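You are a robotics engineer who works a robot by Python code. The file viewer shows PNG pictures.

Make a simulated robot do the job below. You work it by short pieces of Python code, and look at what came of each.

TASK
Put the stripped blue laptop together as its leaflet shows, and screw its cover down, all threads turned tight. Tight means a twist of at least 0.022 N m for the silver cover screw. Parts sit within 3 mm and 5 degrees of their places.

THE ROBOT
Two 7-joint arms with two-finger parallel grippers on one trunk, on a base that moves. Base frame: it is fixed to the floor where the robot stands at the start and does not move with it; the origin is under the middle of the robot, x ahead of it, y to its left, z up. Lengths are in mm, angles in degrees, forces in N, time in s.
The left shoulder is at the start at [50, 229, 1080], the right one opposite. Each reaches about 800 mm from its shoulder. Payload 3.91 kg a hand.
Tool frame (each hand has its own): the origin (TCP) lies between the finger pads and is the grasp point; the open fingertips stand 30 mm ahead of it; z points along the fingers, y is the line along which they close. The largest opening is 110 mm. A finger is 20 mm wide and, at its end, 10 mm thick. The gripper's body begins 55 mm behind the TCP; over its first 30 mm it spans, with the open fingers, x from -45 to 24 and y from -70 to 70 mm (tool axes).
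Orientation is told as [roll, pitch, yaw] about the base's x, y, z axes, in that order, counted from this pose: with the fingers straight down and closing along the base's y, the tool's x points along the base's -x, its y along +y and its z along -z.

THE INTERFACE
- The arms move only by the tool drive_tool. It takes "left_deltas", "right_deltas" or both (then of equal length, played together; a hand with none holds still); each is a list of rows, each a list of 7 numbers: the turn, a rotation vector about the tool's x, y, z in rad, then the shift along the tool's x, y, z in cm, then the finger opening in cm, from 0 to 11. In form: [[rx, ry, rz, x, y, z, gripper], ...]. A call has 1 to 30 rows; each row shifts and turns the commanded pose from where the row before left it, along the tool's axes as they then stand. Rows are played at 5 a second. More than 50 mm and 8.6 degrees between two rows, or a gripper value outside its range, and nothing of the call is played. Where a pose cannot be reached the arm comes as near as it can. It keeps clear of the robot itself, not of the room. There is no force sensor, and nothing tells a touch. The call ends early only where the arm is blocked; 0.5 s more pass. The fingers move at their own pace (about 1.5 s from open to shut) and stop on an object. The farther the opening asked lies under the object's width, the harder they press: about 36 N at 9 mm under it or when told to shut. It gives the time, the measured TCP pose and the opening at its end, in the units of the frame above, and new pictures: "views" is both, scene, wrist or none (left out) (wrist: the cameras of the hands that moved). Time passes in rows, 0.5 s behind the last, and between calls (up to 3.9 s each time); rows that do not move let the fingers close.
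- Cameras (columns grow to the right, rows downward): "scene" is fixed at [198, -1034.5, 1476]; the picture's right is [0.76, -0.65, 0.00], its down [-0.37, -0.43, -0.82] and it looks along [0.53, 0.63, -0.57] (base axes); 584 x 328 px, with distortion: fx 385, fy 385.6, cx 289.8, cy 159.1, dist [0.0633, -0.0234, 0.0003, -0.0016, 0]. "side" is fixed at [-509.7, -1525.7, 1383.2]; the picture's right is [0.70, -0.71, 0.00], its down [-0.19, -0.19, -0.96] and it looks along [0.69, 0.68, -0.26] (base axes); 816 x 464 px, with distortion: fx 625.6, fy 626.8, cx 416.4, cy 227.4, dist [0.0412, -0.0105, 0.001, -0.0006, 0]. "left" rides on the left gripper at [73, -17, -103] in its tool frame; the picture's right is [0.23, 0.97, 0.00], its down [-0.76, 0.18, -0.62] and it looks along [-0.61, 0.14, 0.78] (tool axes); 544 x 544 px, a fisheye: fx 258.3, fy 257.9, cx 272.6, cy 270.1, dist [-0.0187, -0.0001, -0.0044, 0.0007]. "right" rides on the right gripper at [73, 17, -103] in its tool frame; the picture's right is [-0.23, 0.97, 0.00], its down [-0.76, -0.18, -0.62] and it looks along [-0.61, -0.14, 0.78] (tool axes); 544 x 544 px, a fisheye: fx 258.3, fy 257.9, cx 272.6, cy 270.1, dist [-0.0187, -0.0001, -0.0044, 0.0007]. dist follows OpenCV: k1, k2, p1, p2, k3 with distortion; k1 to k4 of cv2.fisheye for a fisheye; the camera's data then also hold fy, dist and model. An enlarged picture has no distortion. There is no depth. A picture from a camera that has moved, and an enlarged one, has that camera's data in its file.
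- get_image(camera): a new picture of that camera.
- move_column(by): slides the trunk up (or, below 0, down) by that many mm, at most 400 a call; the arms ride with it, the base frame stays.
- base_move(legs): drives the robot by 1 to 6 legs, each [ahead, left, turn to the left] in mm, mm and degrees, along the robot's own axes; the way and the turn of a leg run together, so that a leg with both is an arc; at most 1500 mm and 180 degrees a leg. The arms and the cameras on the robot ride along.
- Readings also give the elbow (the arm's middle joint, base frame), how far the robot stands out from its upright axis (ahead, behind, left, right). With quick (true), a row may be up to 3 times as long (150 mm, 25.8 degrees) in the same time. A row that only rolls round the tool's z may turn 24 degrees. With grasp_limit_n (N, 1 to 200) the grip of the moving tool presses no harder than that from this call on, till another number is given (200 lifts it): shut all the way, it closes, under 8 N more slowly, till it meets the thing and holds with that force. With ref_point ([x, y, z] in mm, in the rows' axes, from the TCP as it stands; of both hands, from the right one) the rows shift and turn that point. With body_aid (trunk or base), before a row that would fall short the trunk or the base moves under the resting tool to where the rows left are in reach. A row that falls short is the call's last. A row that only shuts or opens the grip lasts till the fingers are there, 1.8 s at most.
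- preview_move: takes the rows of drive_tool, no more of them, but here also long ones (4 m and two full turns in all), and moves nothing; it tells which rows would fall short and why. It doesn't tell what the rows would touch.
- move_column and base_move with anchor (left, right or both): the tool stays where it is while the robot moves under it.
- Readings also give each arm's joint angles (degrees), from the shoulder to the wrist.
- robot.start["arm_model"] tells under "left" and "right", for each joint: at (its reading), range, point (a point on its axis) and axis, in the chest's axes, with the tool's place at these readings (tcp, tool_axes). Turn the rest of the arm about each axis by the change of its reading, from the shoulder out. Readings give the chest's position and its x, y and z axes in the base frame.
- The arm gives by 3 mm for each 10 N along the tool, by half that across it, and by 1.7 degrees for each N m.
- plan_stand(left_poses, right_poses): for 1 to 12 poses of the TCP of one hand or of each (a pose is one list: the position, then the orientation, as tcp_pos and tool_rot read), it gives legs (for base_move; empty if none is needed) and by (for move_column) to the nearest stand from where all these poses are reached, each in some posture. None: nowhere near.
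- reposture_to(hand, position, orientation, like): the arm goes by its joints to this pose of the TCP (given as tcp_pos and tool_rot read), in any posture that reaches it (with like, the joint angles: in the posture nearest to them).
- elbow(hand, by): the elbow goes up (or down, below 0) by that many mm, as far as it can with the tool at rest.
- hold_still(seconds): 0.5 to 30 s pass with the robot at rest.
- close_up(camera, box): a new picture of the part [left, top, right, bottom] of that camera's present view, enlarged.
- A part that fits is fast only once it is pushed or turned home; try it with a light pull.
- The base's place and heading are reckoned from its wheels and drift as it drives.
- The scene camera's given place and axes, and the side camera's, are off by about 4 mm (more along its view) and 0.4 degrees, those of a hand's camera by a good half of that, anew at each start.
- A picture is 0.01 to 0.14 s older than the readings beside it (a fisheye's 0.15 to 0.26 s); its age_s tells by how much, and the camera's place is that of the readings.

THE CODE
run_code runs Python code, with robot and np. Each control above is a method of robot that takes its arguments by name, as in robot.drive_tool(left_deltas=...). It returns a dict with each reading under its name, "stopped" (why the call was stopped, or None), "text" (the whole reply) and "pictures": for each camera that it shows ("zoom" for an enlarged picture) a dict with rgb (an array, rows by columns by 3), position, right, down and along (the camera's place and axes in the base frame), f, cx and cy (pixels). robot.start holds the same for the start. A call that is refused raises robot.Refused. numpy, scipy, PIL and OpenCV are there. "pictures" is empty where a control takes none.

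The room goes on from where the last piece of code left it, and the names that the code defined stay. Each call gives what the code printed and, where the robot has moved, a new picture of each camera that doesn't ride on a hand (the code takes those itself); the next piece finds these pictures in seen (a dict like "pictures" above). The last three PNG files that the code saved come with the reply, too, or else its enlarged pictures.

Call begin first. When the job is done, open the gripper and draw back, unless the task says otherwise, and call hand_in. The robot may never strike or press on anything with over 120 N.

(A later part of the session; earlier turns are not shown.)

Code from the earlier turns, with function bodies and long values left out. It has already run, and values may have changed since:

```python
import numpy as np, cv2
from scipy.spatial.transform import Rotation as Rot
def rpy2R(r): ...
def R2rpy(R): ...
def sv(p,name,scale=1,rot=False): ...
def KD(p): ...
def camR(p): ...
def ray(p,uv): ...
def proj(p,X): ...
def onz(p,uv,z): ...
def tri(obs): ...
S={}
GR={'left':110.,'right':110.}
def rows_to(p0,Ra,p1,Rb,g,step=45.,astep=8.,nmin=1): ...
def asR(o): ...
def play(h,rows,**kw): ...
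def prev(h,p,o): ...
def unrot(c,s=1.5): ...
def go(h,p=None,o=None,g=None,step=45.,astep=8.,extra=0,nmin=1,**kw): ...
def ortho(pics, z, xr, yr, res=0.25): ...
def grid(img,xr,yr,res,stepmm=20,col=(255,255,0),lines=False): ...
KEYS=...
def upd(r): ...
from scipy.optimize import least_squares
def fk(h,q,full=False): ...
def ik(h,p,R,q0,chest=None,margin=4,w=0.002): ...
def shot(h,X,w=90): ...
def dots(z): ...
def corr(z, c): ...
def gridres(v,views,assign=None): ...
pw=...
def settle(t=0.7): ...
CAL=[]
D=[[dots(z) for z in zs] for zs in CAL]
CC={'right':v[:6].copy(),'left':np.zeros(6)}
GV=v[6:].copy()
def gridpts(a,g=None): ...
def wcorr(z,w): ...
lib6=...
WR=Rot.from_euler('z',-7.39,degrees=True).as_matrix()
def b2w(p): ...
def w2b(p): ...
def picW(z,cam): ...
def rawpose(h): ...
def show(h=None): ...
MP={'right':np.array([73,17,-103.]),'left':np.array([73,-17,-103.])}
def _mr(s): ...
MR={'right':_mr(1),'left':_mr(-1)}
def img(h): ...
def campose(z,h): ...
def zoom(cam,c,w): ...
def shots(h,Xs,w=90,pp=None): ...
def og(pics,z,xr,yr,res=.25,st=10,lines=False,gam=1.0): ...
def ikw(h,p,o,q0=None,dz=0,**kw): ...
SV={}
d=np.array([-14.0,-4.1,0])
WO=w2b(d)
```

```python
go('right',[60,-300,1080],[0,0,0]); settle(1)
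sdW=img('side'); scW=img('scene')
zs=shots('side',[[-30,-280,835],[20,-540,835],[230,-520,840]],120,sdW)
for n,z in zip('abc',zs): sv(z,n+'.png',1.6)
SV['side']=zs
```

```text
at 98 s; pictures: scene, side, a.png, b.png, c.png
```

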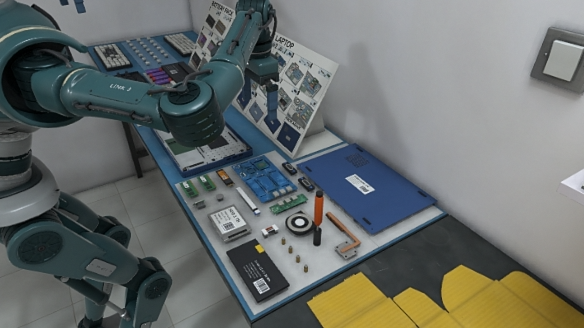

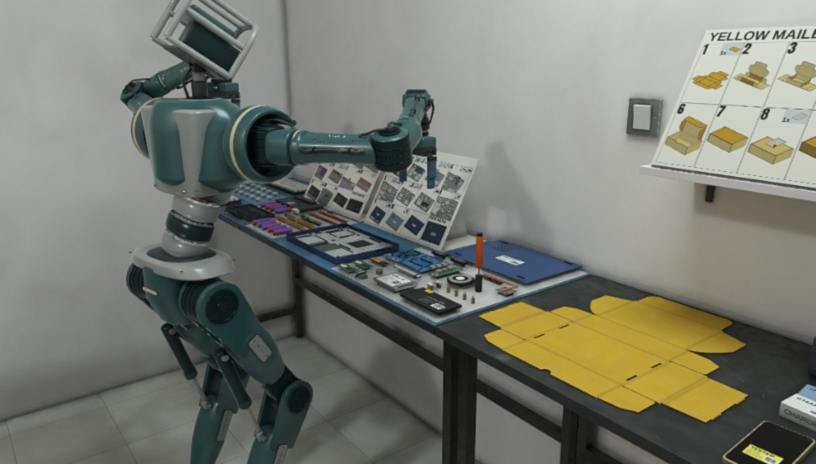

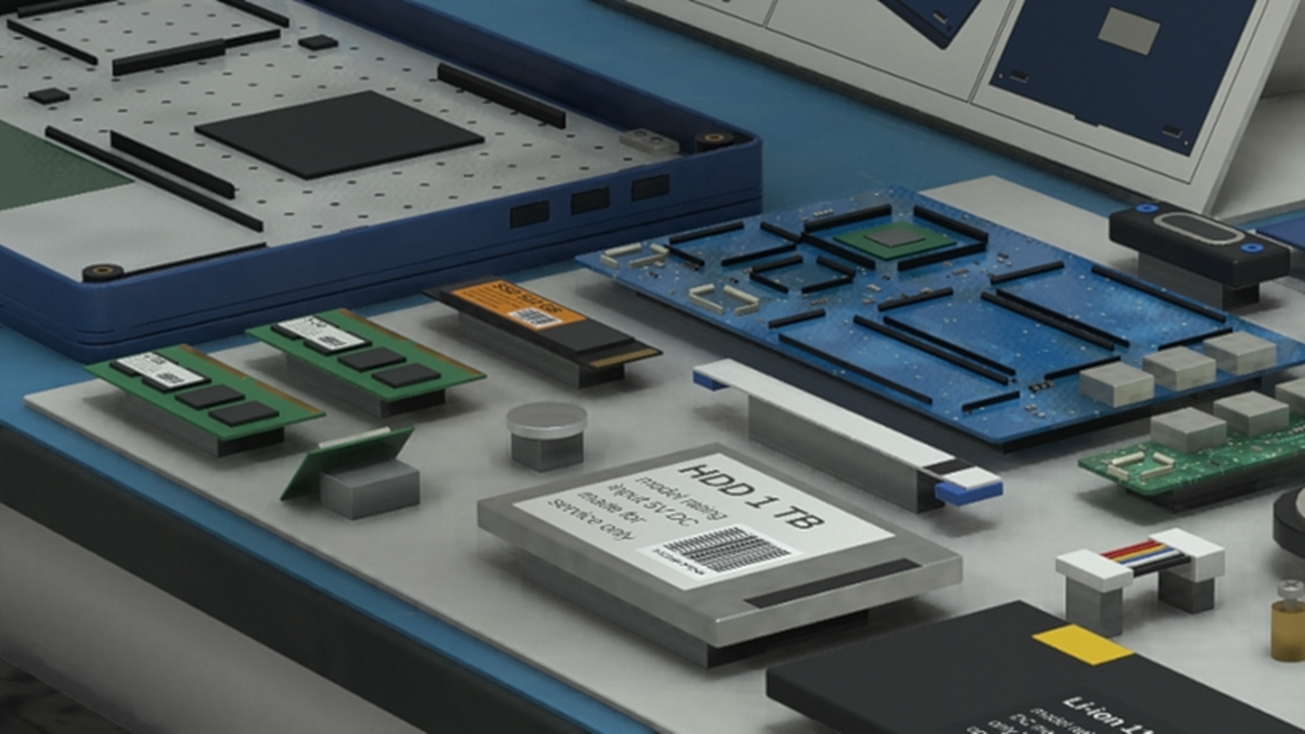

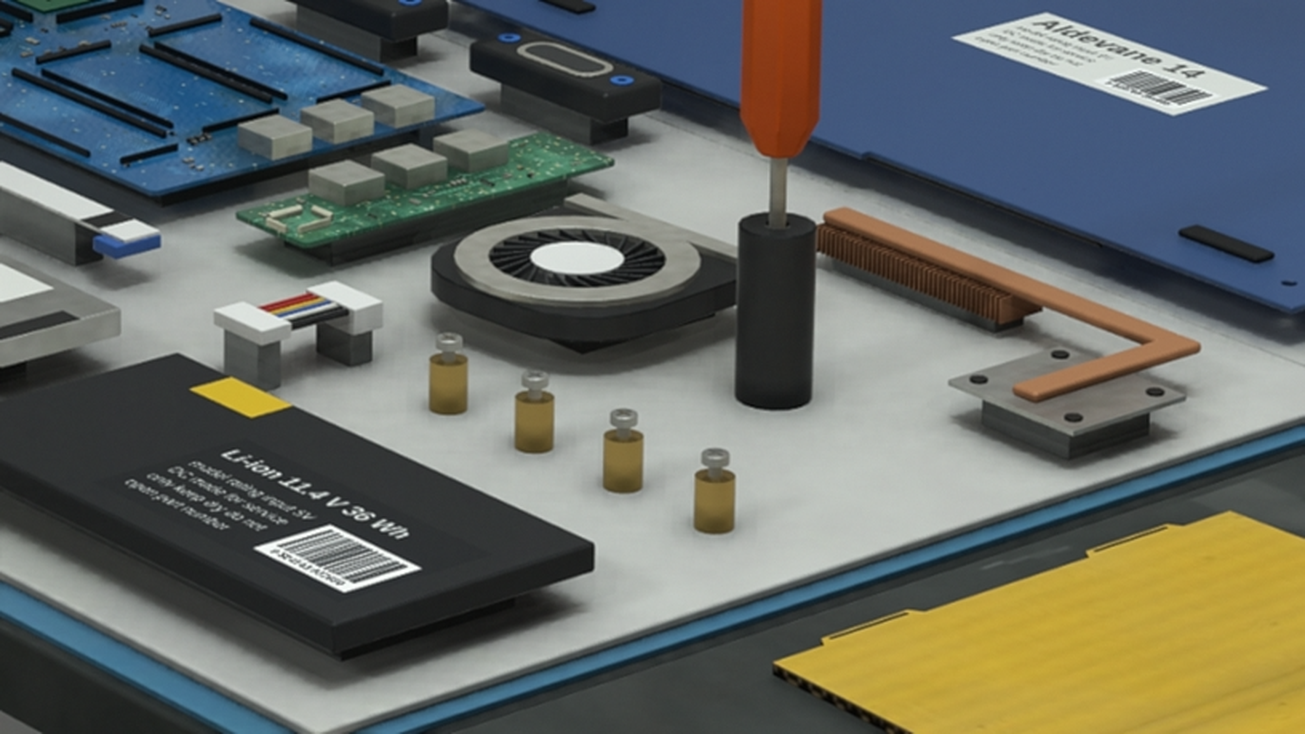

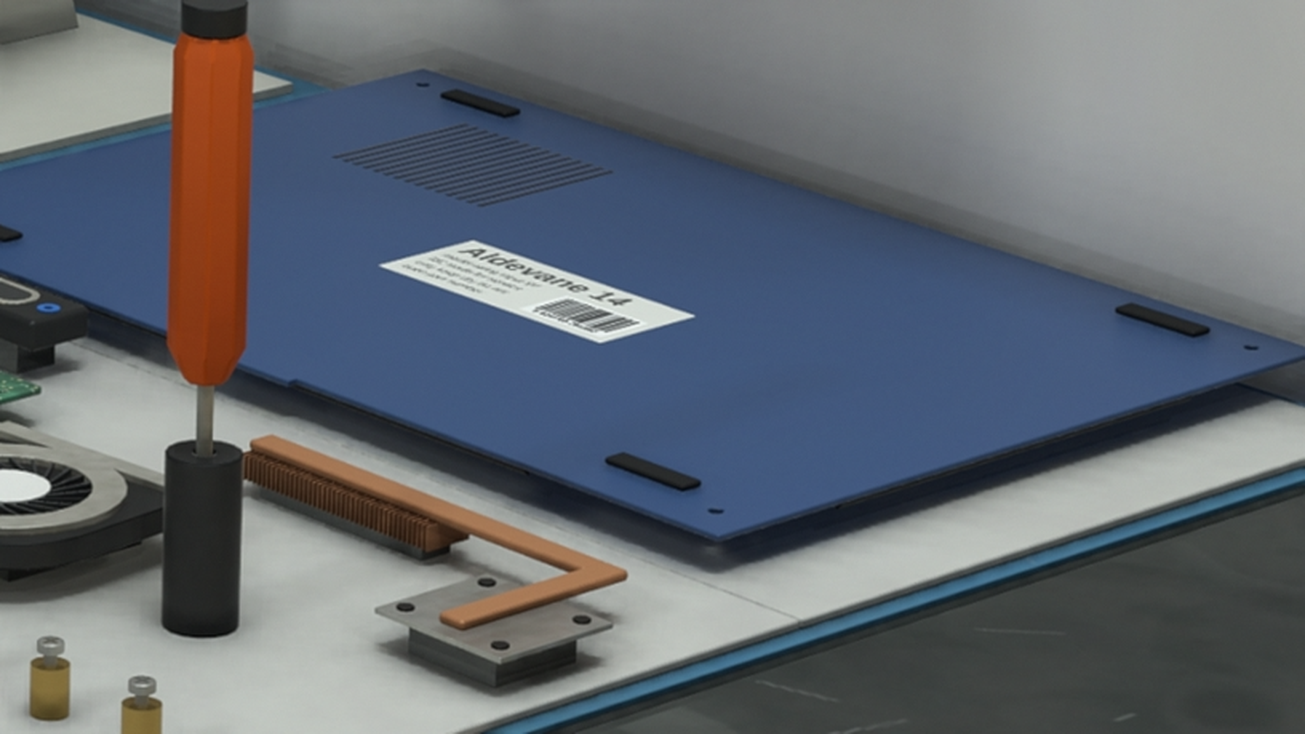

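```python
go('right',[30,-400,1080],[0,0,0])
for p,o in [([0,150,1050],[0,0,0]),([50,60,930],[0,0,0]),([50,60,930],[0,0,-90]),([50,60,930],[0,0,60])]:
    print(ikw('left',p,o))
go('left',[0,150,1050],[0,0,0]); show('left')
CALL=[];
def rawzoom(h,X,w):
    pp=img(h); c=np.clip(proj(pp,X),w/2,544-w/2)
    return robot.close_up(camera=h,box=[float(c[0]-w/2),float(c[1]-w/2),float(c[0]+w/2),float(c[1]+w/2)])['pictures']['zoom']
for p,o in [([30,40,1000],[0,0,0]),([60,60,900],[0,0,0]),([60,40,900],[0,15,0]),([40,40,900],[0,-12,0]),([50,30,920],[15,0,0]),([50,30,920],[-15,0,0]),([50,30,910],[0,0,-45]),([50,20,900],[0,0,-90]),([50,0,950],[0,15,-90]),([50,40,910],[-10,0,-110]),([50,40,910],[0,0,-30]),([50,40,920],[0,0,25])]:
    go('left',p,o); settle(1.0); show('left')
    CALL.append([rawzoom('left',X,130) for X in ([55,60,830],[45,-10,830])])
sv(CALL[-1][0],'a.png',1,True)
```

```text
(array([ 103.408,   25.205,  -96.881,   95.645,  -78.061,   87.769, -123.267]), np.float64(5.105220877535002e-05), array([ 521.362,  347.775, 1247.557]))
(array([  89.288,    5.404, -100.904,   74.693,  -87.781,   79.239, -123.595]), np.float64(8.3024233311151e-05), array([ 559.746,  246.512, 1175.263]))
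(array([ 120.837,   -8.798, -143.   ,  104.276,  -90.885,   28.166, -168.   ]), np.float64(120.19924859068519), array([ 525.619,  174.052, 1325.293]))
(array([ 80.73 ,   6.11 , -88.524,  74.698, -99.035,  88.041, -64.12 ]), np.float64(8.248832807849624e-05), array([ 555.429,  249.598, 1133.413]))
left [   0.9  149.5 1050.7] [-0.3  0.   0.3] open 109.9 J [ 105   25  -98   96  -77   87 -123] elb z 1248 t 101.3
left [  29.3   39.7 1000.3] [ 0.3 -0.1 -0.2] open 109.9 J [  98    5 -100   80  -80   83 -119] elb z 1226 t 103.5
left [ 59.2  59.8 897. ] [ 0.3 -0.1 -0.2] open 109.9 J [  88    3 -105   70  -87   75 -126] elb z 1162 t 105.6
left [ 59.7  39.6 901.9] [-0.3 15.2  0.2] open 109.9 J [  84   -8 -102   47  -76   89 -139] elb z 1147 t 107.5
left [ 38.5  40.  899.3] [  0.  -12.3  -0.2] open 109.9 J [  92    5 -110   86  -99   66 -108] elb z 1185 t 109.8
left [ 53.1  29.9 920.2] [15.   0.  -0.1] open 109.9 J [  92  -10 -110   62  -86   86 -121] elb z 1187 t 111.8
left [ 48.6  30.5 920.8] [-15.    0.    0.1] open 109.9 J [  86    9  -99   77  -82   67 -127] elb z 1159 t 114.0
left [ 48.7  29.3 909.8] [  0.    0.2 -44.6] open 109.9 J [  88    0 -104   70  -87   77 -167] elb z 1167 t 116.5
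NOTE: None ['left hand out of reach, approached as far as the arm can: row 2 (row 2: joint 7 at its end (1 is at the shoulder); short by 2.0 mm and 8.0 degrees)']
left [ 49.4  29.  907.9] [ -0.    0.2 -50. ] open 109.9 J [  88    0 -103   70  -88   77 -173] elb z 1163 t 118.4
NOTE: None ['left hand out of reach, approached as far as the arm can: row 1 (row 1: joint 7 at its end (1 is at the shoulder); short by 9.0 mm and 7.0 degrees)']
left [ 49.4  29.  907.9] [ -0.    0.2 -50. ] open 109.9 J [  88    0 -103   70  -88   77 -173] elb z 1163 t 119.6
NOTE: None ['left hand out of reach, approached as far as the arm can: row 1 (row 1: joint 7 at its end (1 is at the shoulder); short by 1.0 mm and 8.0 degrees)']
left [ 49.4  29.  907.9] [ -0.    0.2 -50. ] open 109.9 J [  88    0 -103   70  -88   77 -173] elb z 1163 t 120.9
left [ 50.7  38.8 910.5] [  0.   -0.2 -29.9] open 109.9 J [  88    2 -103   72  -88   77 -153] elb z 1168 t 122.9
left [ 51.2  42.1 920.4] [-0.1  0.2 25. ] open 109.9 J [  89    2 -103   72  -87   78  -98] elb z 1173 t 125.8
at 126 s; pictures: scene, side, a.png
```

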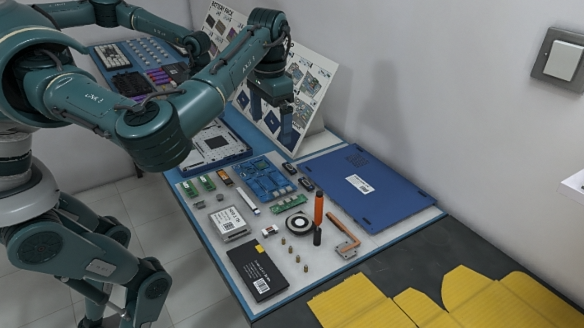

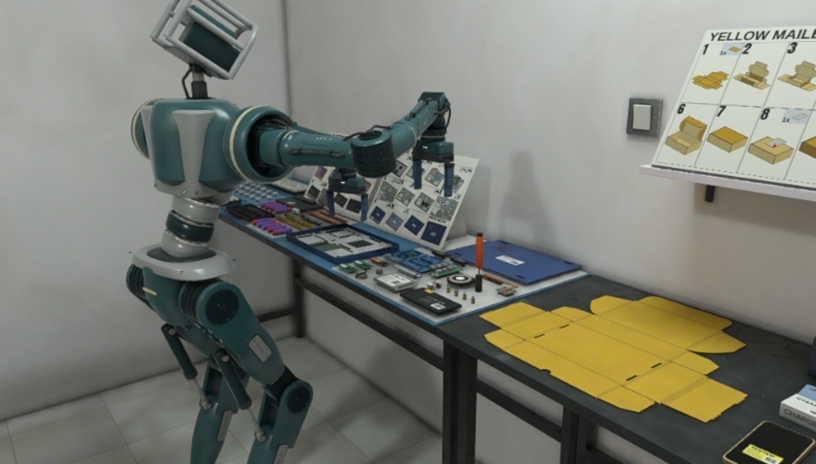

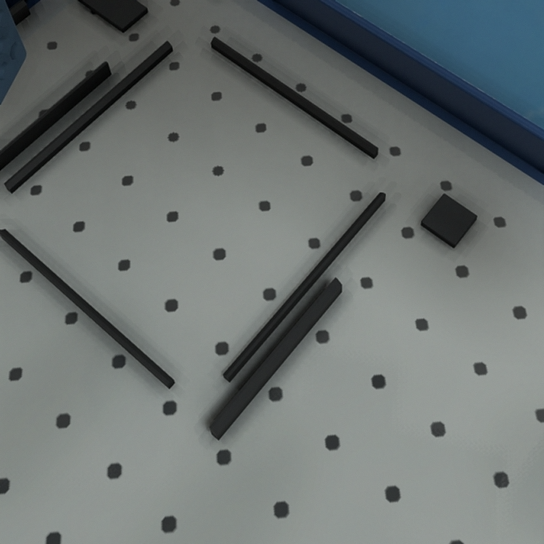

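```python
CALL=CALL[:8]+CALL[10:]
for p,o in [([50,40,900],[0,0,90]),([30,30,910],[0,0,150]),([20,30,940],[0,0,179]),([50,40,920],[10,0,90])]:
    go('left',p,o); settle(1.0)
    CALL.append([rawzoom('left',X,130) for X in ([55,60,830],[45,10,830])])
go('left',[0,200,1050],[0,0,0]); show('left')
DL=[[dots(z) for z in zs] for zs in CALL]
CALR=CAL; DR=D
def gres(c,g,CALx,Dx,assign=None):
    zf,ox,oy,th,pu,pv=g;res=[];asg=[]
    for i in range(len(CALx)):
        P=np.vstack([np.atleast_2d(onz(corr(z,c),d,zf)) for z,d in zip(CALx[i],Dx[i]) if len(d)])[:,:2]-[ox,oy]
        U=P@np.array([[np.cos(th),-np.sin(th)],[np.sin(th),np.cos(th)]])
        a=np.round(U/[pu,pv]) if assign is None else assign[i]
        res.append(U-a*[pu,pv]);asg.append(a)
    return res,asg
u=np.r_[CC['right'],np.zeros(6),GV]
for it in range(3):
    aR=gres(u[:6],u[12:],CALR,DR)[1]; aL=gres(u[6:12],u[12:],CALL,DL)[1]
    s=least_squares(lambda u:np.r_[np.vstack(gres(u[:6],u[12:],CALR,DR,aR)[0]).ravel(),np.vstack(gres(u[6:12],u[12:],CALL,DL,aL)[0]).ravel(),u[:12]*np.r_[pw[:6],pw[:6]]],u,loss='soft_l1',f_scale=.5,x_scale=[1,1,1,.005,.005,.005]*2+[1,1,1,.005,.1,.1]);u=s.x
print(u[:3],np.degrees(u[3:6]),u[6:9],np.degrees(u[9:12]),u[12:],np.degrees(u[15]))
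for r_ in gres(u[6:12],u[12:],CALL,DL)[0]+gres(u[:6],u[12:],CALR,DR)[0]: print(len(r_),np.median(r_,0),np.median(np.abs(r_-np.median(r_,0)),0))
```

```text
left [   0.7  200.1 1050.1] [-0.1 -0.4 -0.1] open 109.9 J [  99   33  -92   97  -82   92 -129] elb z 1224 t 140.7
[-0.832 -0.508 -1.184] [-0.101  0.151 -0.602] [-1.469 -0.203  2.767] [ 0.106  0.707 -0.377] [829.494 699.786 -41.112  -0.129  14.638  14.192] -7.38539956175468
142 [-0.016  0.016] [0.11  0.176]
75 [0.201 0.157] [0.074 0.025]
80 [0.034 0.704] [0.104 0.227]
75 [ 0.056 -1.256] [0.06 0.25]
93 [ 1.041 -0.074] [0.119 0.061]
87 [-1.004 -0.036] [0.084 0.154]
83 [-0.311 -1.034] [0.068 0.097]
78 [-1.279 -0.228] [0.045 0.115]
86 [ 0.15  -0.103] [0.094 0.022]
86 [-0.889 -0.483] [0.094 0.039]
91 [-0.264 -0.303] [0.029 0.039]
91 [-0.337 -0.8  ] [0.081 0.031]
113 [-0.363 -0.158] [0.048 0.094]
105 [0.012 0.143] [0.04 0.03]
105 [0.431 0.656] [0.109 0.14 ]
123 [ 0.013 -0.172] [0.147 0.298]
90 [-0.174  0.322] [0.065 0.084]
89 [ 0.173 -0.156] [0.057 0.127]
83 [0.196 0.699] [0.241 0.217]
94 [-0.32   1.086] [0.063 0.257]
93 [-0.596  0.539] [0.118 0.138]
92 [0.884 0.021] [0.064 0.113]
60 [1.482 0.05 ] [0.067 0.092]
112 [ 0.512 -0.361] [0.054 0.068]
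58 [0.775 0.824] [0.095 0.17 ]
81 [1.079 0.647] [0.275 0.105]
at 141 s; pictures: scene, side, 341_zoom.png, 345_zoom.png, 347_zoom.png
```

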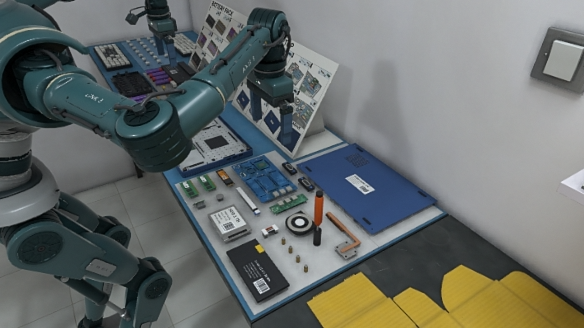

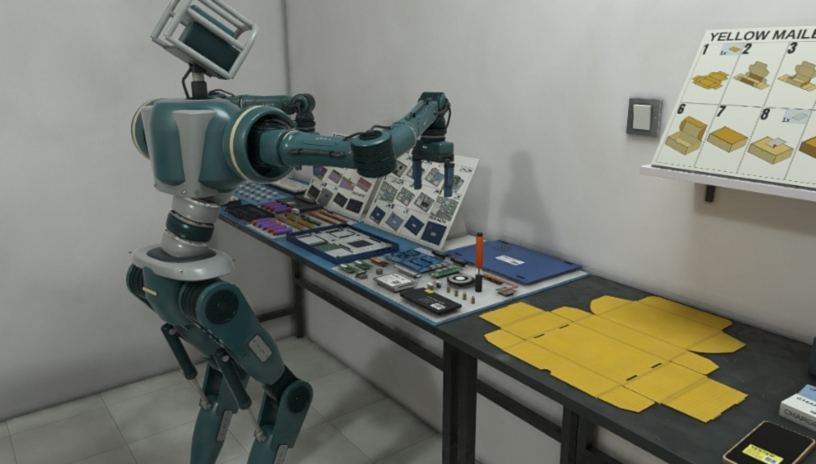

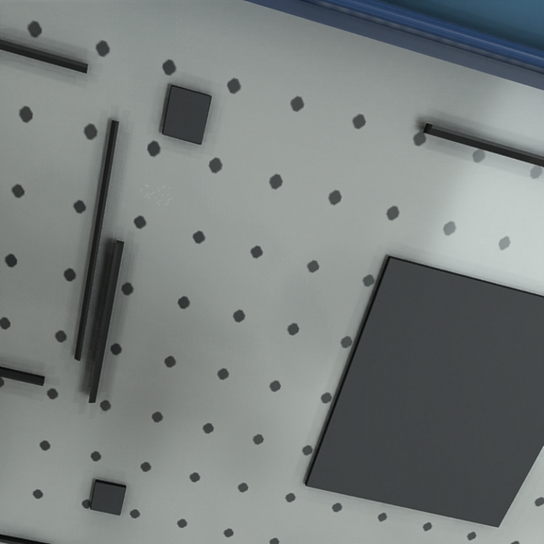

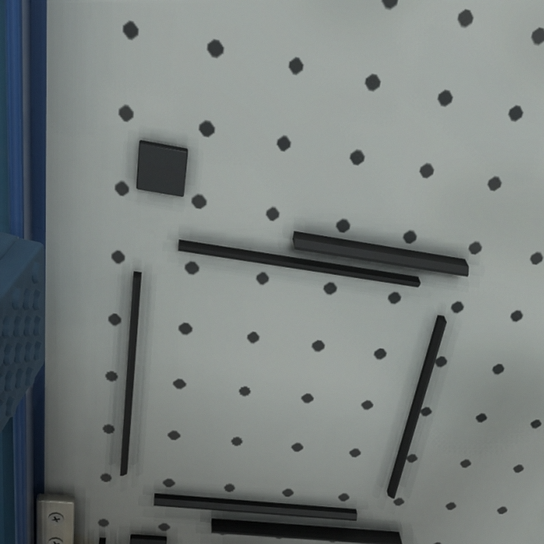

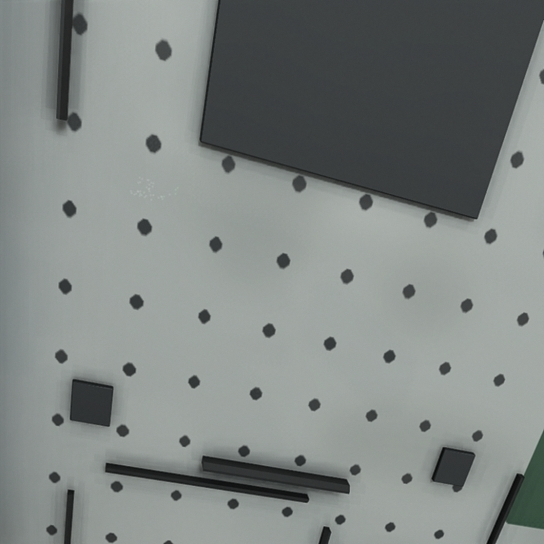

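```python
u=np.r_[CC['right'],u[6:12],GV,GV[:4]]
def gl(u): return np.r_[u[18:22],u[16:18]]
for it in range(2):
    aR=gres(u[:6],u[12:18],CALR,DR)[1]; aL=gres(u[6:12],gl(u),CALL,DL)[1]
    s=least_squares(lambda u:np.r_[np.vstack(gres(u[:6],u[12:18],CALR,DR,aR)[0]).ravel(),np.vstack(gres(u[6:12],gl(u),CALL,DL,aL)[0]).ravel(),u[:12]*np.r_[pw[:6],pw[:6]]*3],u,loss='soft_l1',f_scale=1,x_scale=[1,1,1,.005,.005,.005]*2+[1,1,1,.005,.1,.1,1,1,1,.005]);u=s.x
print(u[:3],np.degrees(u[3:6]),u[6:9],np.degrees(u[9:12]),u[12:],np.degrees(u[[15,21]]))
print(np.std([np.median(r_,0) for r_ in gres(u[6:12],gl(u),CALL,DL)[0]],0),np.std([np.median(r_,0) for r_ in gres(u[:6],u[12:18],CALR,DR)[0]],0))
print(CC['right'],GV)
for h,sl in(('right',slice(0,6)),('left',slice(6,12))): print(h,'mount shift in tool',MR[h]@u[sl][:3],np.degrees(MR[h]@u[sl][3:]))
```

```text
[-0.686  1.062 -2.222] [ 0.021  0.175 -0.422] [-0.357 -0.384  2.287] [ 0.062 -0.043  0.71 ] [830.24  700.518 -40.429  -0.132  14.695  14.253 829.088 699.361 -41.52   -0.154] [-7.546 -8.797]
[0.438 0.446] [0.42  0.387]
[-0.86   0.767 -1.722 -0.     0.005 -0.01 ] [830.361 700.462 -40.453  -0.129  14.668  14.202]
right mount shift in tool [ 0.697 -0.543 -2.399] [ 0.118  0.049 -0.439]
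left mount shift in tool [-1.178 -0.092  2.027] [-0.384  0.154  0.582]
at 141 s; pictures: none, as the robot has not moved
```

```python
def pnp_views(c,g,CALx,Dx):
    asg=gres(c,g,CALx,Dx)[1]; out=[]
    for i in range(len(CALx)):
        U=np.c_[asg[i]*[14.668,14.202],np.zeros(len(asg[i]))]
        Rg=Rot.from_euler('z',g[3]).as_matrix(); og_=np.array([g[1],g[2],g[0]]); X=U@Rg.T+og_
        def f(w):
            P=np.vstack([np.atleast_2d(onz(wcorr(corr(z,c),w),d,g[0])) for z,d in zip(CALx[i],Dx[i]) if len(d)])
            return (P-X)[:,:2].ravel()
        s=least_squares(f,np.zeros(6),loss='soft_l1',f_scale=.1,x_scale=[1,1,1,.005,.005,.005])
        q=wcorr(corr(CALx[i][0],c),s.x); z=CALx[i][0]
        out.append((Rg.T@(q['position']-og_),Rg.T@camR(q).T,np.array(z['position']),Rot.from_matrix(camR(z).T).as_matrix(),np.median(np.abs(s.fun))))
    return out
PR=pnp_views(u[:6],u[12:18],CALR,DR); PL=pnp_views(u[6:12],gl(u),CALL,DL)
print([round(p[4],3) for p in PR+PL])
def f(x,raw=False):
    r=[]
    for P,c,o,rv in((PR,x[:6],x[12:15],x[18:21]),(PL,x[6:12],x[15:18],np.r_[x[22:24],x[20]+x[24]])):
        Rg=Rot.from_rotvec(rv).as_matrix()
        for pg,Rq,pz,Rz,_ in P:
            Rt=Rz@Rot.from_rotvec(c[3:]).as_matrix(); pt=pz+Rz@c[:3]
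            r.append(np.r_[(Rg@pg*x[21]+o-pt)/.5,np.degrees(Rot.from_matrix(Rg@Rq@Rt.T).as_rotvec())/.12])
    if raw: return np.array(r)*([.5]*3+[.12]*3)
    return np.r_[np.ravel(r),x[:3]/1.5,x[6:9]/1.5,np.degrees(x[3:6])/.25,np.degrees(x[9:12])/.25,np.degrees(x[[18,19,22,23,24]])/.2]
x0=np.r_[np.zeros(12),700.5,-40.4,830,700,-41,829,0,0,-.129,1,0,0,0]
s=least_squares(f,x0,x_scale='jac');x=s.x
print(x[:3],np.degrees(x[3:6]),x[6:9],np.degrees(x[9:12]),x[12:15],x[15:18],np.degrees(x[18:21]),x[21],np.degrees(x[22:]))
print(f(x,True))
```

```text
[np.float64(0.045), np.float64(0.045), np.float64(0.046), np.float64(0.046), np.float64(0.044), np.float64(0.05), np.float64(0.056), np.float64(0.042), np.float64(0.039), np.float64(0.048), np.float64(0.06), np.float64(0.046), np.float64(0.043), np.float64(0.032), np.float64(0.038), np.float64(0.056), np.float64(0.043), np.float64(0.038), np.float64(0.039), np.float64(0.034), np.float64(0.046), np.float64(0.044), np.float64(0.033), np.float64(0.045), np.float64(0.036), np.float64(0.041)]
[-0.188  1.146 -1.843] [ 0.162 -0.124  0.046] [-0.006 -1.053  1.145] [-0.252  0.104  0.174] [700.623 -40.418 829.25 ] [699.252 -41.304 829.754] [ 0.026  0.028 -8.103] 1.0056649416218588 [ 0.024  0.049 -0.105]
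[[-0.523 -0.314  0.49   0.114 -0.003 -0.008]
 [-0.097  0.598 -0.898 -0.027 -0.11   0.035]
 [ 0.838  0.216 -0.191 -0.034  0.052 -0.007]
 [ 0.238  0.434 -0.43   0.048  0.1    0.018]
 [-0.437 -0.327  0.224  0.008  0.006 -0.085]
 [ 0.265 -0.356  0.51  -0.108  0.01  -0.019]
 [ 0.064 -0.435  0.491  0.036  0.032  0.058]
 [-0.45   0.219 -0.54  -0.019  0.006 -0.037]
 [ 0.137 -0.095  0.162  0.079  0.156 -0.01 ]
 [ 0.073  0.514  0.52   0.057 -0.108 -0.042]
 [ 0.526 -0.269  0.3   -0.059  0.037 -0.007]
 [-0.634 -0.184 -0.638 -0.038 -0.095  0.092]
 [-1.089 -0.092 -0.42   0.03  -0.093  0.104]
 [-0.195 -0.463  0.213  0.002 -0.023  0.052]
 [-0.033  0.07  -0.929 -0.222  0.067 -0.099]
 [ 0.459  0.986 -0.959 -0.056 -0.063  0.032]
 [-1.54   0.161  0.851 -0.044 -0.04  -0.069]
 [ 0.572 -0.631 -0.633  0.041  0.014 -0.019]
 [-0.327  0.081 -0.248  0.157 -0.13   0.049]
 [ 0.968 -1.047 -0.367  0.196 -0.038 -0.015]
 [-0.423 -0.231  0.288  0.034  0.007  0.025]
 [ 0.354  0.373  0.757 -0.066 -0.033 -0.015]
 [ 0.291  0.424  0.406 -0.089  0.094  0.003]
 [ 0.339  0.396  0.378  0.115  0.148 -0.036]
 [ 0.565 -0.629 -0.133  0.239  0.197 -0.029]
 [ 0.06   0.602  0.795 -0.226  0.112  0.07 ]]
at 141 s; pictures: none, as the robot has not moved
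```

```python
rel=(WO-np.array([700.462,-40.453,0]))@WR*x[21]
CC={'right':x[:6].copy(),'left':x[6:12].copy()}
WR=Rot.from_euler('z',x[20]).as_matrix(); WO=np.array([x[12],x[13],0])+WR@rel; ZF=x[14]
HOFF={'right':np.zeros(3),'left':x[12:15]-x[15:18]}
GO=-rel; PITCH=np.array([14.668,14.202])*x[21]
print(WO,GO,ZF,PITCH,HOFF)
lib7=r'''
def picW(z,cam):
    q=corr(z,CC[cam]) if cam in CC else dict(z)
    q['position']=b2w(q['position']+HOFF.get(cam,0))
    for k in('right','down','along'): q[k]=np.array(q[k])@WR
    q['cam']=cam
    return q
def rawpose(h): return b2w(S[h+'_tcp_pos']+HOFF[h]), WR.T@rpy2R(S[h+'_tool_rot'])
pose=rawpose
def campose(z,h):
    Rc=camR(z).T;u,s,vt=np.linalg.svd(Rc);Rc=u@vt
    R=Rc@MR[h].T; return b2w(z['position']-R@MP[h]+HOFF[h]),WR.T@R
def gridfix(zs):
    Ds=[dots(z) for z in zs]
    P=np.vstack([np.atleast_2d(onz(z,d,ZF)) for z,d in zip(zs,Ds) if len(d)])[:,:2]
    X=np.round((P-GO[:2])/PITCH)*PITCH+GO[:2]
    def f(w): return (np.vstack([np.atleast_2d(onz(wcorr(z,w),d,ZF)) for z,d in zip(zs,Ds) if len(d)])[:,:2]-X).ravel()
    s=least_squares(lambda w:np.r_[f(w),w[:3]*.1/.6,np.degrees(w[3:])*.1/.1],np.zeros(6),loss='soft_l1',f_scale=.1,x_scale=[1,1,1,.005,.005,.005])
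    return s.x
def fixpic(z,w):
    q=wcorr(z,w)
    if 'tcp' in z:
        dR=Rot.from_rotvec(w[3:]).as_matrix(); q['tcp']=(q['position']+dR@(z['tcp'][0]-z['position']),dR@z['tcp'][1])
    return q
'''
open('lib7.py','w').write(lib7); exec(lib7)
go('right',[50,40,900],[0,0,0]); settle(1)
cmd=np.zeros(3);L=[]
rng=np.random.default_rng(1)
steps=[[0,0,0]]+[[.5,0,0]]*4+[[-.5,0,0]]*4+[[0,.5,0]]*4+[[0,-.5,0]]*4+[[0,0,.5]]*3+[[0,0,-.5]]*3
for st in steps:
    st=np.array(st,float); cmd+=st
    play('right',[[0,0,0,-st[0]/10,st[1]/10,-st[2]/10,11]]); settle(.7)
    z=zoom('right',[280,170],130); w=gridfix([z]); q=fixpic(z,w)
    o=np.array([50,40,900])
    print(cmd,'read',np.round(pose('right')[0]-o,1),'cam',np.round(z['tcp'][0]-o,1),'seen',np.round(q['tcp'][0]-o,2),np.round(R2rpy(q['tcp'][1]),2),np.round(R2rpy(z['tcp'][1]),2))
sv(z,'a.png',.5,True)
```

```text
[650.198 -61.729   0.   ] [46.918 28.205 -0.   ] 829.2495459140723 [14.751 14.282] {'right': array([0., 0., 0.]), 'left': array([ 1.37 ,  0.886, -0.504])}
[0. 0. 0.] read [ 2.6  0.4 -0.4] cam [2.8 1.2 0.4] seen [ 2.97  1.45 -0.15] [ 0.13 -0.18 -0.21] [ 0.06 -0.01 -0.25]
[0.5 0.  0. ] read [ 2.5  0.4 -0.4] cam [2.7 1.3 0.4] seen [ 2.92  1.51 -0.17] [ 0.12 -0.19 -0.21] [ 0.06 -0.01 -0.24]
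[1. 0. 0.] read [ 2.5  0.4 -0.4] cam [2.7 1.2 0.4] seen [ 2.93  1.49 -0.16] [ 0.13 -0.19 -0.21] [ 0.06 -0.01 -0.24]
[1.5 0.  0. ] read [ 2.6 -0.5  0.5] cam [4.8 0.9 0.4] seen [ 3.8   0.97 -0.15] [ 0.09 -0.2  -0.22] [-0.01 -0.11 -0.22]
[2. 0. 0.] read [ 2.5 -0.4  0.5] cam [4.8 0.9 0.4] seen [ 3.79  1.   -0.14] [ 0.08 -0.19 -0.22] [-0.01 -0.11 -0.21]
[1.5 0.  0. ] read [ 1.9  0.7 -1.7] cam [3.4 0.9 0.2] seen [ 2.94  1.48 -0.19] [ 0.15 -0.16 -0.2 ] [ 0.12 -0.03 -0.21]
[1. 0. 0.] read [ 2.   0.8 -1.7] cam [3.6 0.8 0.2] seen [ 2.99  1.43 -0.18] [ 0.16 -0.17 -0.2 ] [ 0.12 -0.04 -0.21]
[0.5 0.  0. ] read [2.1 1.1 0.7] cam [ 2.4  1.6 -0. ] seen [ 2.08  2.04 -0.2 ] [ 0.11 -0.18 -0.21] [-0.01 -0.07 -0.23]
[0. 0. 0.] read [2.1 1.1 0.7] cam [ 2.5  1.6 -0. ] seen [ 2.1   2.03 -0.17] [ 0.12 -0.2  -0.21] [-0.01 -0.07 -0.24]
[0.  0.5 0. ] read [2.1 1.  0.7] cam [ 2.5  1.5 -0. ] seen [ 2.12  2.   -0.17] [ 0.11 -0.2  -0.22] [-0.01 -0.07 -0.24]
[0. 1. 0.] read [1.2 1.7 0.5] cam [1.6 2.8 0.9] seen [ 1.92  2.78 -0.19] [ 0.14 -0.2  -0.2 ] [ 0.14 -0.11 -0.38]
[0.  1.5 0. ] read [1.2 1.7 0.5] cam [1.6 2.8 0.9] seen [ 1.92  2.77 -0.17] [ 0.14 -0.23 -0.21] [ 0.13 -0.12 -0.39]
[0. 2. 0.] read [1.2 1.8 0.5] cam [1.6 2.8 0.9] seen [ 1.92  2.81 -0.18] [ 0.14 -0.21 -0.2 ] [ 0.14 -0.11 -0.38]
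[0.  1.5 0. ] read [1.2 1.8 0.5] cam [1.6 2.8 0.9] seen [ 1.93  2.8  -0.17] [ 0.14 -0.22 -0.21] [ 0.14 -0.12 -0.38]
[0. 1. 0.] read [1.2 1.8 0.5] cam [1.6 2.8 0.9] seen [ 1.93  2.81 -0.18] [ 0.13 -0.23 -0.21] [ 0.14 -0.12 -0.38]
[0.  0.5 0. ] read [0.9 1.5 0.1] cam [2.4 0.8 0.6] seen [ 1.51  1.84 -0.22] [ 0.16 -0.14 -0.22] [ 0.11 -0.05 -0.3 ]
[0. 0. 0.] read [0.6 0.3 0.1] cam [1.8 2.5 0.5] seen [ 2.26  1.43 -0.18] [ 0.15 -0.23 -0.21] [ 0.18 -0.04 -0.31]
[0.  0.  0.5] read [0.6 0.2 0.1] cam [1.8 2.4 0.5] seen [ 2.29  1.33 -0.22] [ 0.15 -0.23 -0.21] [ 0.17 -0.05 -0.31]
[0. 0. 1.] read [2.6 0.5 1.3] cam [2.7 1.  2.6] seen [2.37 1.33 0.82] [ 0.13 -0.17 -0.21] [ 0.07  0.02 -0.27]
[0.  0.  1.5] read [2.5 0.5 1.3] cam [2.7 1.  2.4] seen [2.38 1.33 0.78] [ 0.13 -0.15 -0.21] [ 0.06  0.03 -0.27]
[0. 0. 1.] read [2.5 0.6 1.3] cam [2.7 1.  2.5] seen [2.37 1.38 0.77] [ 0.11 -0.15 -0.21] [ 0.06  0.02 -0.27]
[0.  0.  0.5] read [ 2.4 -0.1 -0.1] cam [3.1 1.4 0.6] seen [ 2.32  1.39 -0.24] [ 0.12 -0.16 -0.2 ] [ 0.09 -0.04 -0.2 ]
[0. 0. 0.] read [ 2.4 -0.1  0. ] cam [3.1 1.4 0.7] seen [ 2.34  1.39 -0.21] [ 0.12 -0.16 -0.2 ] [ 0.09 -0.04 -0.2 ]
at 169 s; pictures: scene, side, a.png
```

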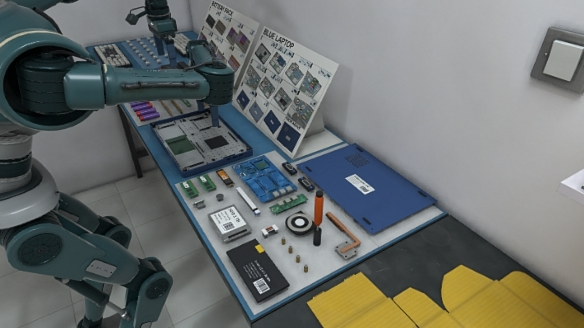

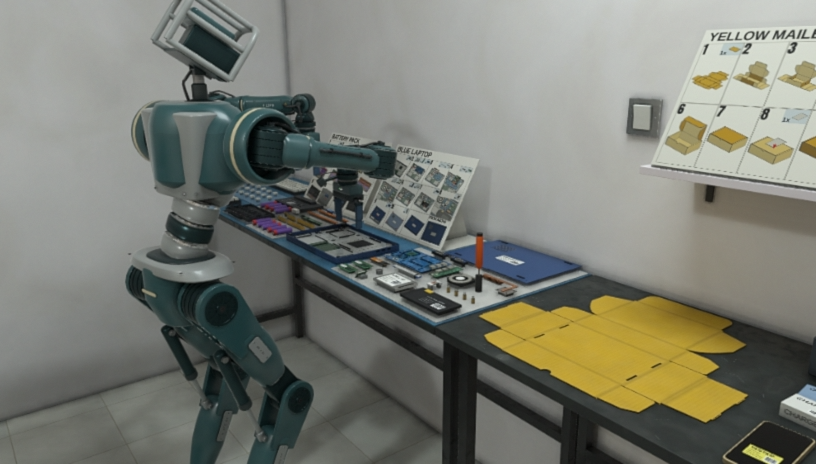

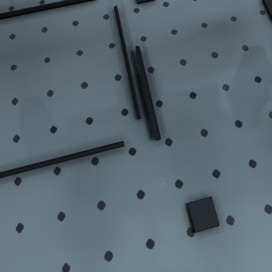

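```python
def seenpose():
    z=zoom('right',[280,170],130); w=gridfix([z]); q=fixpic(z,w); return q['tcp'][0],R2rpy(q['tcp'][1])
def wrow(st,g=11): return [0,0,0,-st[0]/10,st[1]/10,-st[2]/10,g]
cmd=np.zeros(3)
for st in [[.3,0,0]]*12:
    st=np.array(st,float); cmd+=st
    play('right',[wrow(st)]); settle(.5); p,r_=seenpose()
    print(np.round(cmd,1),np.round(p-o,2),np.round(r_,2),S['right_joint angles'],S['chest position'])
print()
for dd in [0,0,0,.3,.3,.3,.3,.3]:
    cmd+=[0,dd,0]
    play('right',[wrow([0,0,10])]+[wrow([0,0,0])]*2+[wrow([0,dd,-10])]); settle(.7); p,r_=seenpose()
    print(np.round(cmd,1),np.round(p-o,2),np.round(r_,2),S['right_joint angles'],S['chest position'])
sv(z,'a.png',.2,True)
```

```text
[0.3 0.  0. ] [ 2.37  1.34 -0.22] [ 0.13 -0.16 -0.2 ] [78.0, 19.7, -89.2, 85.4, 78.9, -85.8, 79.8] [223.8, -25.9, 1177.1]
[0.6 0.  0. ] [ 2.37  1.35 -0.23] [ 0.14 -0.16 -0.2 ] [78.0, 19.7, -89.2, 85.5, 78.9, -85.8, 79.8] [223.8, -25.9, 1177.1]
[0.9 0.  0. ] [ 2.35  1.37 -0.21] [ 0.13 -0.17 -0.2 ] [78.0, 19.7, -89.2, 85.4, 78.9, -85.8, 79.8] [223.8, -25.9, 1177.1]
[1.2 0.  0. ] [ 2.92  2.2  -0.19] [ 0.17 -0.16 -0.21] [78.0, 19.5, -89.2, 85.2, 78.9, -85.8, 79.7] [223.8, -25.9, 1177.1]
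[1.5 0.  0. ] [ 3.11  1.36 -0.19] [ 0.12 -0.19 -0.22] [78.0, 19.6, -89.1, 85.3, 78.9, -85.9, 79.6] [223.8, -25.9, 1177.1]
[1.8 0.  0. ] [ 3.01  1.5  -0.17] [ 0.12 -0.2  -0.2 ] [78.0, 19.6, -89.1, 85.3, 78.9, -85.9, 79.6] [223.8, -25.9, 1177.1]
[2.1 0.  0. ] [ 3.97  0.92 -0.17] [ 0.13 -0.16 -0.22] [78.0, 19.7, -89.1, 85.1, 78.9, -85.8, 79.5] [223.8, -25.9, 1177.1]
[2.4 0.  0. ] [ 4.42  1.75 -0.18] [ 0.17 -0.23 -0.2 ] [78.0, 19.5, -89.1, 84.9, 78.9, -85.8, 79.3] [223.8, -25.9, 1177.1]
[2.7 0.  0. ] [ 5.32  1.22 -0.14] [ 0.15 -0.22 -0.22] [78.0, 19.5, -89.1, 84.8, 79.0, -85.8, 79.2] [223.8, -25.9, 1177.1]
[3. 0. 0.] [ 5.28  1.22 -0.14] [ 0.14 -0.22 -0.21] [78.0, 19.5, -89.1, 84.8, 79.0, -85.8, 79.2] [223.8, -25.9, 1177.1]
[3.3 0.  0. ] [ 5.29  1.26 -0.13] [ 0.14 -0.2  -0.21] [78.0, 19.5, -89.1, 84.8, 79.0, -85.8, 79.2] [223.8, -25.9, 1177.1]
[3.6 0.  0. ] [ 5.27  1.26 -0.14] [ 0.14 -0.21 -0.21] [78.0, 19.5, -89.1, 84.8, 79.0, -85.8, 79.2] [223.8, -25.9, 1177.1]

[3.6 0.  0. ] [ 5.3   1.11 -0.12] [ 0.15 -0.21 -0.2 ] [77.9, 19.6, -88.8, 84.8, 78.8, -86.0, 79.1] [223.8, -25.9, 1177.1]
[3.6 0.  0. ] [ 5.88  0.4  -0.16] [ 0.16 -0.19 -0.2 ] [77.8, 19.6, -89.4, 84.5, 78.7, -85.4, 79.0] [223.3, -24.9, 1180.6]
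[3.6 0.  0. ] [ 4.66  1.12 -0.32] [ 0.11 -0.17 -0.21] [77.6, 19.5, -89.2, 84.7, 78.5, -85.5, 79.2] [223.3, -24.9, 1180.6]
[3.6 0.3 0. ] [3.83 1.61 0.54] [ 0.11 -0.22 -0.2 ] [77.5, 19.5, -88.9, 84.9, 78.4, -85.8, 79.3] [223.3, -24.9, 1180.6]
[3.6 0.6 0. ] [ 4.44  1.83 -1.  ] [ 0.12 -0.23 -0.2 ] [77.2, 19.4, -88.7, 84.6, 78.1, -85.8, 79.1] [223.3, -24.9, 1180.6]
[3.6 0.9 0. ] [ 4.87  2.82 -0.38] [ 0.17 -0.17 -0.2 ] [77.0, 19.2, -88.4, 84.4, 78.0, -86.0, 79.1] [223.3, -24.9, 1180.6]
[3.6 1.2 0. ] [ 5.44  3.45 -0.65] [ 0.17 -0.2  -0.19] [77.5, 19.0, -89.2, 84.0, 78.5, -85.4, 79.0] [223.5, -24.8, 1181.8]
[3.6 1.5 0. ] [5.49 3.02 0.28] [ 0.15 -0.22 -0.19] [77.4, 19.1, -88.9, 84.1, 78.4, -85.7, 79.0] [223.5, -24.8, 1181.8]
at 195 s; pictures: scene, side, a.png
```

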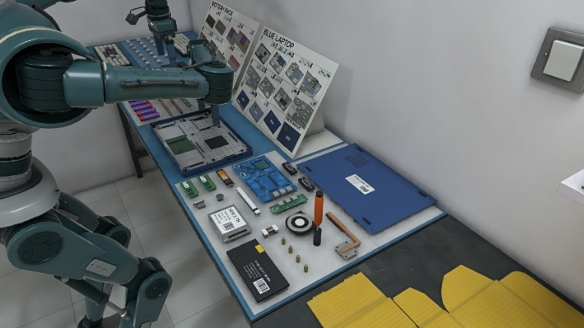

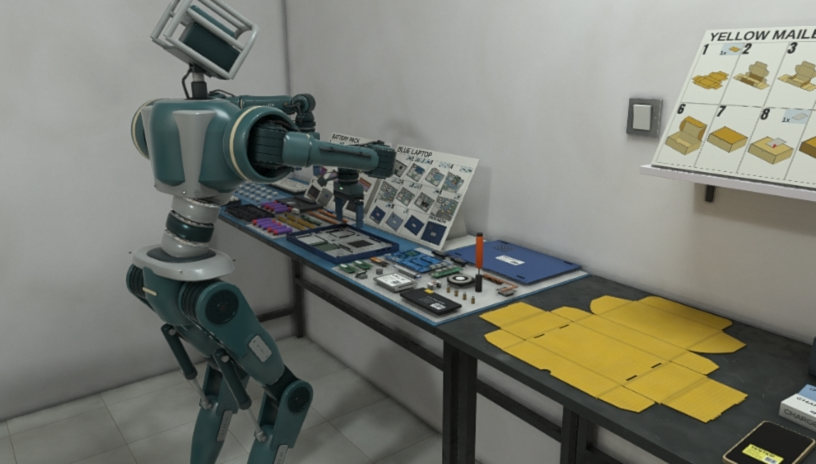

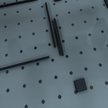

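```python
lib8=r'''
CMD={}; NK={'left':0,'right':0}; BAD=[False]
def meas(h,cam=True):
    p,R=rawpose(h)
    if not cam: return p,R
    z=robot.get_image(camera=h)['pictures'][h]; pc,Rc=campose(z,h)
    return .35*p+.65*pc,Rc
def sync(h,gain=None):
    p,R=meas(h)
    if h not in CMD or gain==1: CMD[h]=(p,R); NK[h]=1; return np.zeros(3)
    NK[h]+=1; k=max(1/NK[h],.3) if gain is None else gain
    pc,Rc=CMD[h]; e=p-pc; rv=Rot.from_matrix(Rc.T@R).as_rotvec()
    if np.linalg.norm(e)>3 or np.linalg.norm(rv)>.015: k=1; NK[h]=1; print('resync',h,e,np.degrees(rv))
    CMD[h]=(pc+k*e,Rc@Rot.from_rotvec(rv*k).as_matrix()); return e
def upd(r):
    for k,v in r.items():
        if k not in('pictures','text'): S[k]=v
    ex=[l for l in r['text'].split('\n') if l.strip() and not l.startswith(KEYS)]
    if r.get('stopped') or ex: print('NOTE:',r.get('stopped'),ex); BAD[0]=True; r['ex']=ex
    return r
class Short(Exception): pass
def adv(h,rows):
    p,R=CMD[h]
    for r in rows: p=p+R@np.array(r[3:6])*10; R=R@Rot.from_rotvec(r[:3]).as_matrix()
    CMD[h]=(p,R)
def play(h,rows,ok=False,**kw):
    r=None
    for i in range(0,len(rows),30):
        r=upd(robot.drive_tool(**{h+'_deltas':rows[i:i+30]},**kw))
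        tx=' '.join(r.get('ex',[]))
        if r.get('stopped') or 'out of reach' in tx or 'short' in tx or 'blocked' in tx:
            settle(.7); sync(h,1); show(h)
            if ok: return r
            raise Short(tx)
        adv(h,rows[i:i+30])
    return r
def go(h,p=None,o=None,g=None,step=45.,astep=8.,extra=0,nmin=1,**kw):
    p0,Ra=CMD[h]
    p1=p0 if p is None else np.array(p,float); Rb=Ra if o is None else asR(o)
    if g is not None: GR[h]=g
    rows=rows_to(p0,Ra,p1,Rb,GR[h],step,astep,nmin)+[[0,0,0,0,0,0,GR[h]/10]]*extra
    return play(h,rows,**kw)
def rel(h,d,**kw): return go(h,CMD[h][0]+np.array(d,float),**kw)
def gof(h,p=None,o=None,g=None,**kw):
    # free-air move, then rest and refine the estimate of the command
    go(h,p,o,g,**kw); settle(.7); p1,R1=CMD[h]; e=sync(h)
    if np.linalg.norm(CMD[h][0]-p1)>.6 or np.linalg.norm(Rot.from_matrix(R1.T@CMD[h][1]).as_rotvec())>.004:
        go(h,p1,R1); settle(.6)
    return e
def grip(h,g,n=None,wait=.6):
    GR[h]=g; kw={} if n is None else {'grasp_limit_n':n}
    play(h,[[0,0,0,0,0,0,g/10]],**kw); settle(wait); return S[h+'_opening']
def look(h,X,w=90,name=None,s=1.6,rot=True):
    z=shots(h,[X],w)[0]
    if name: sv(z,name+'.png',s,rot and h in MP)
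    return z
'''
open('lib8.py','w').write(lib8); exec(lib8)
sync('right',1); sync('left',1)
print(gof('right',[0,-70,1000],[0,0,90],30)); show('right')
print(ikw('left',[40,130,1010],[-80,0,0]))
print(gof('left',[70,130,1010],[-80,0,0])); show('left')
sv(img('left'),'a.png',1.3,True)
zf1=look('left',[0,-70,1000],90,'b')
```

```text
[0.795 0.558 0.522]
right [   0.7  -70.2 1000. ] [ 0.1 -0.1 89.7] open 30.5 J [ 87  42 -85 114  89 -93  -4] elb z 1175 t 198.2
(array([  48.235,   27.556,  -45.027,   75.972,  -53.89 ,   75.377, -167.846]), np.float64(8.230568718248233e-06), array([ 457.437,  358.147, 1008.924]))
[-0.085  1.432 -0.069]
left [  69.6  128.8 1010.4] [-80.2   0.2   0.2] open 109.9 J [  56   26  -54   67  -47   74 -173] elb z 1034 t 202.5
at 202 s; pictures: scene, side, a.png, b.png
```

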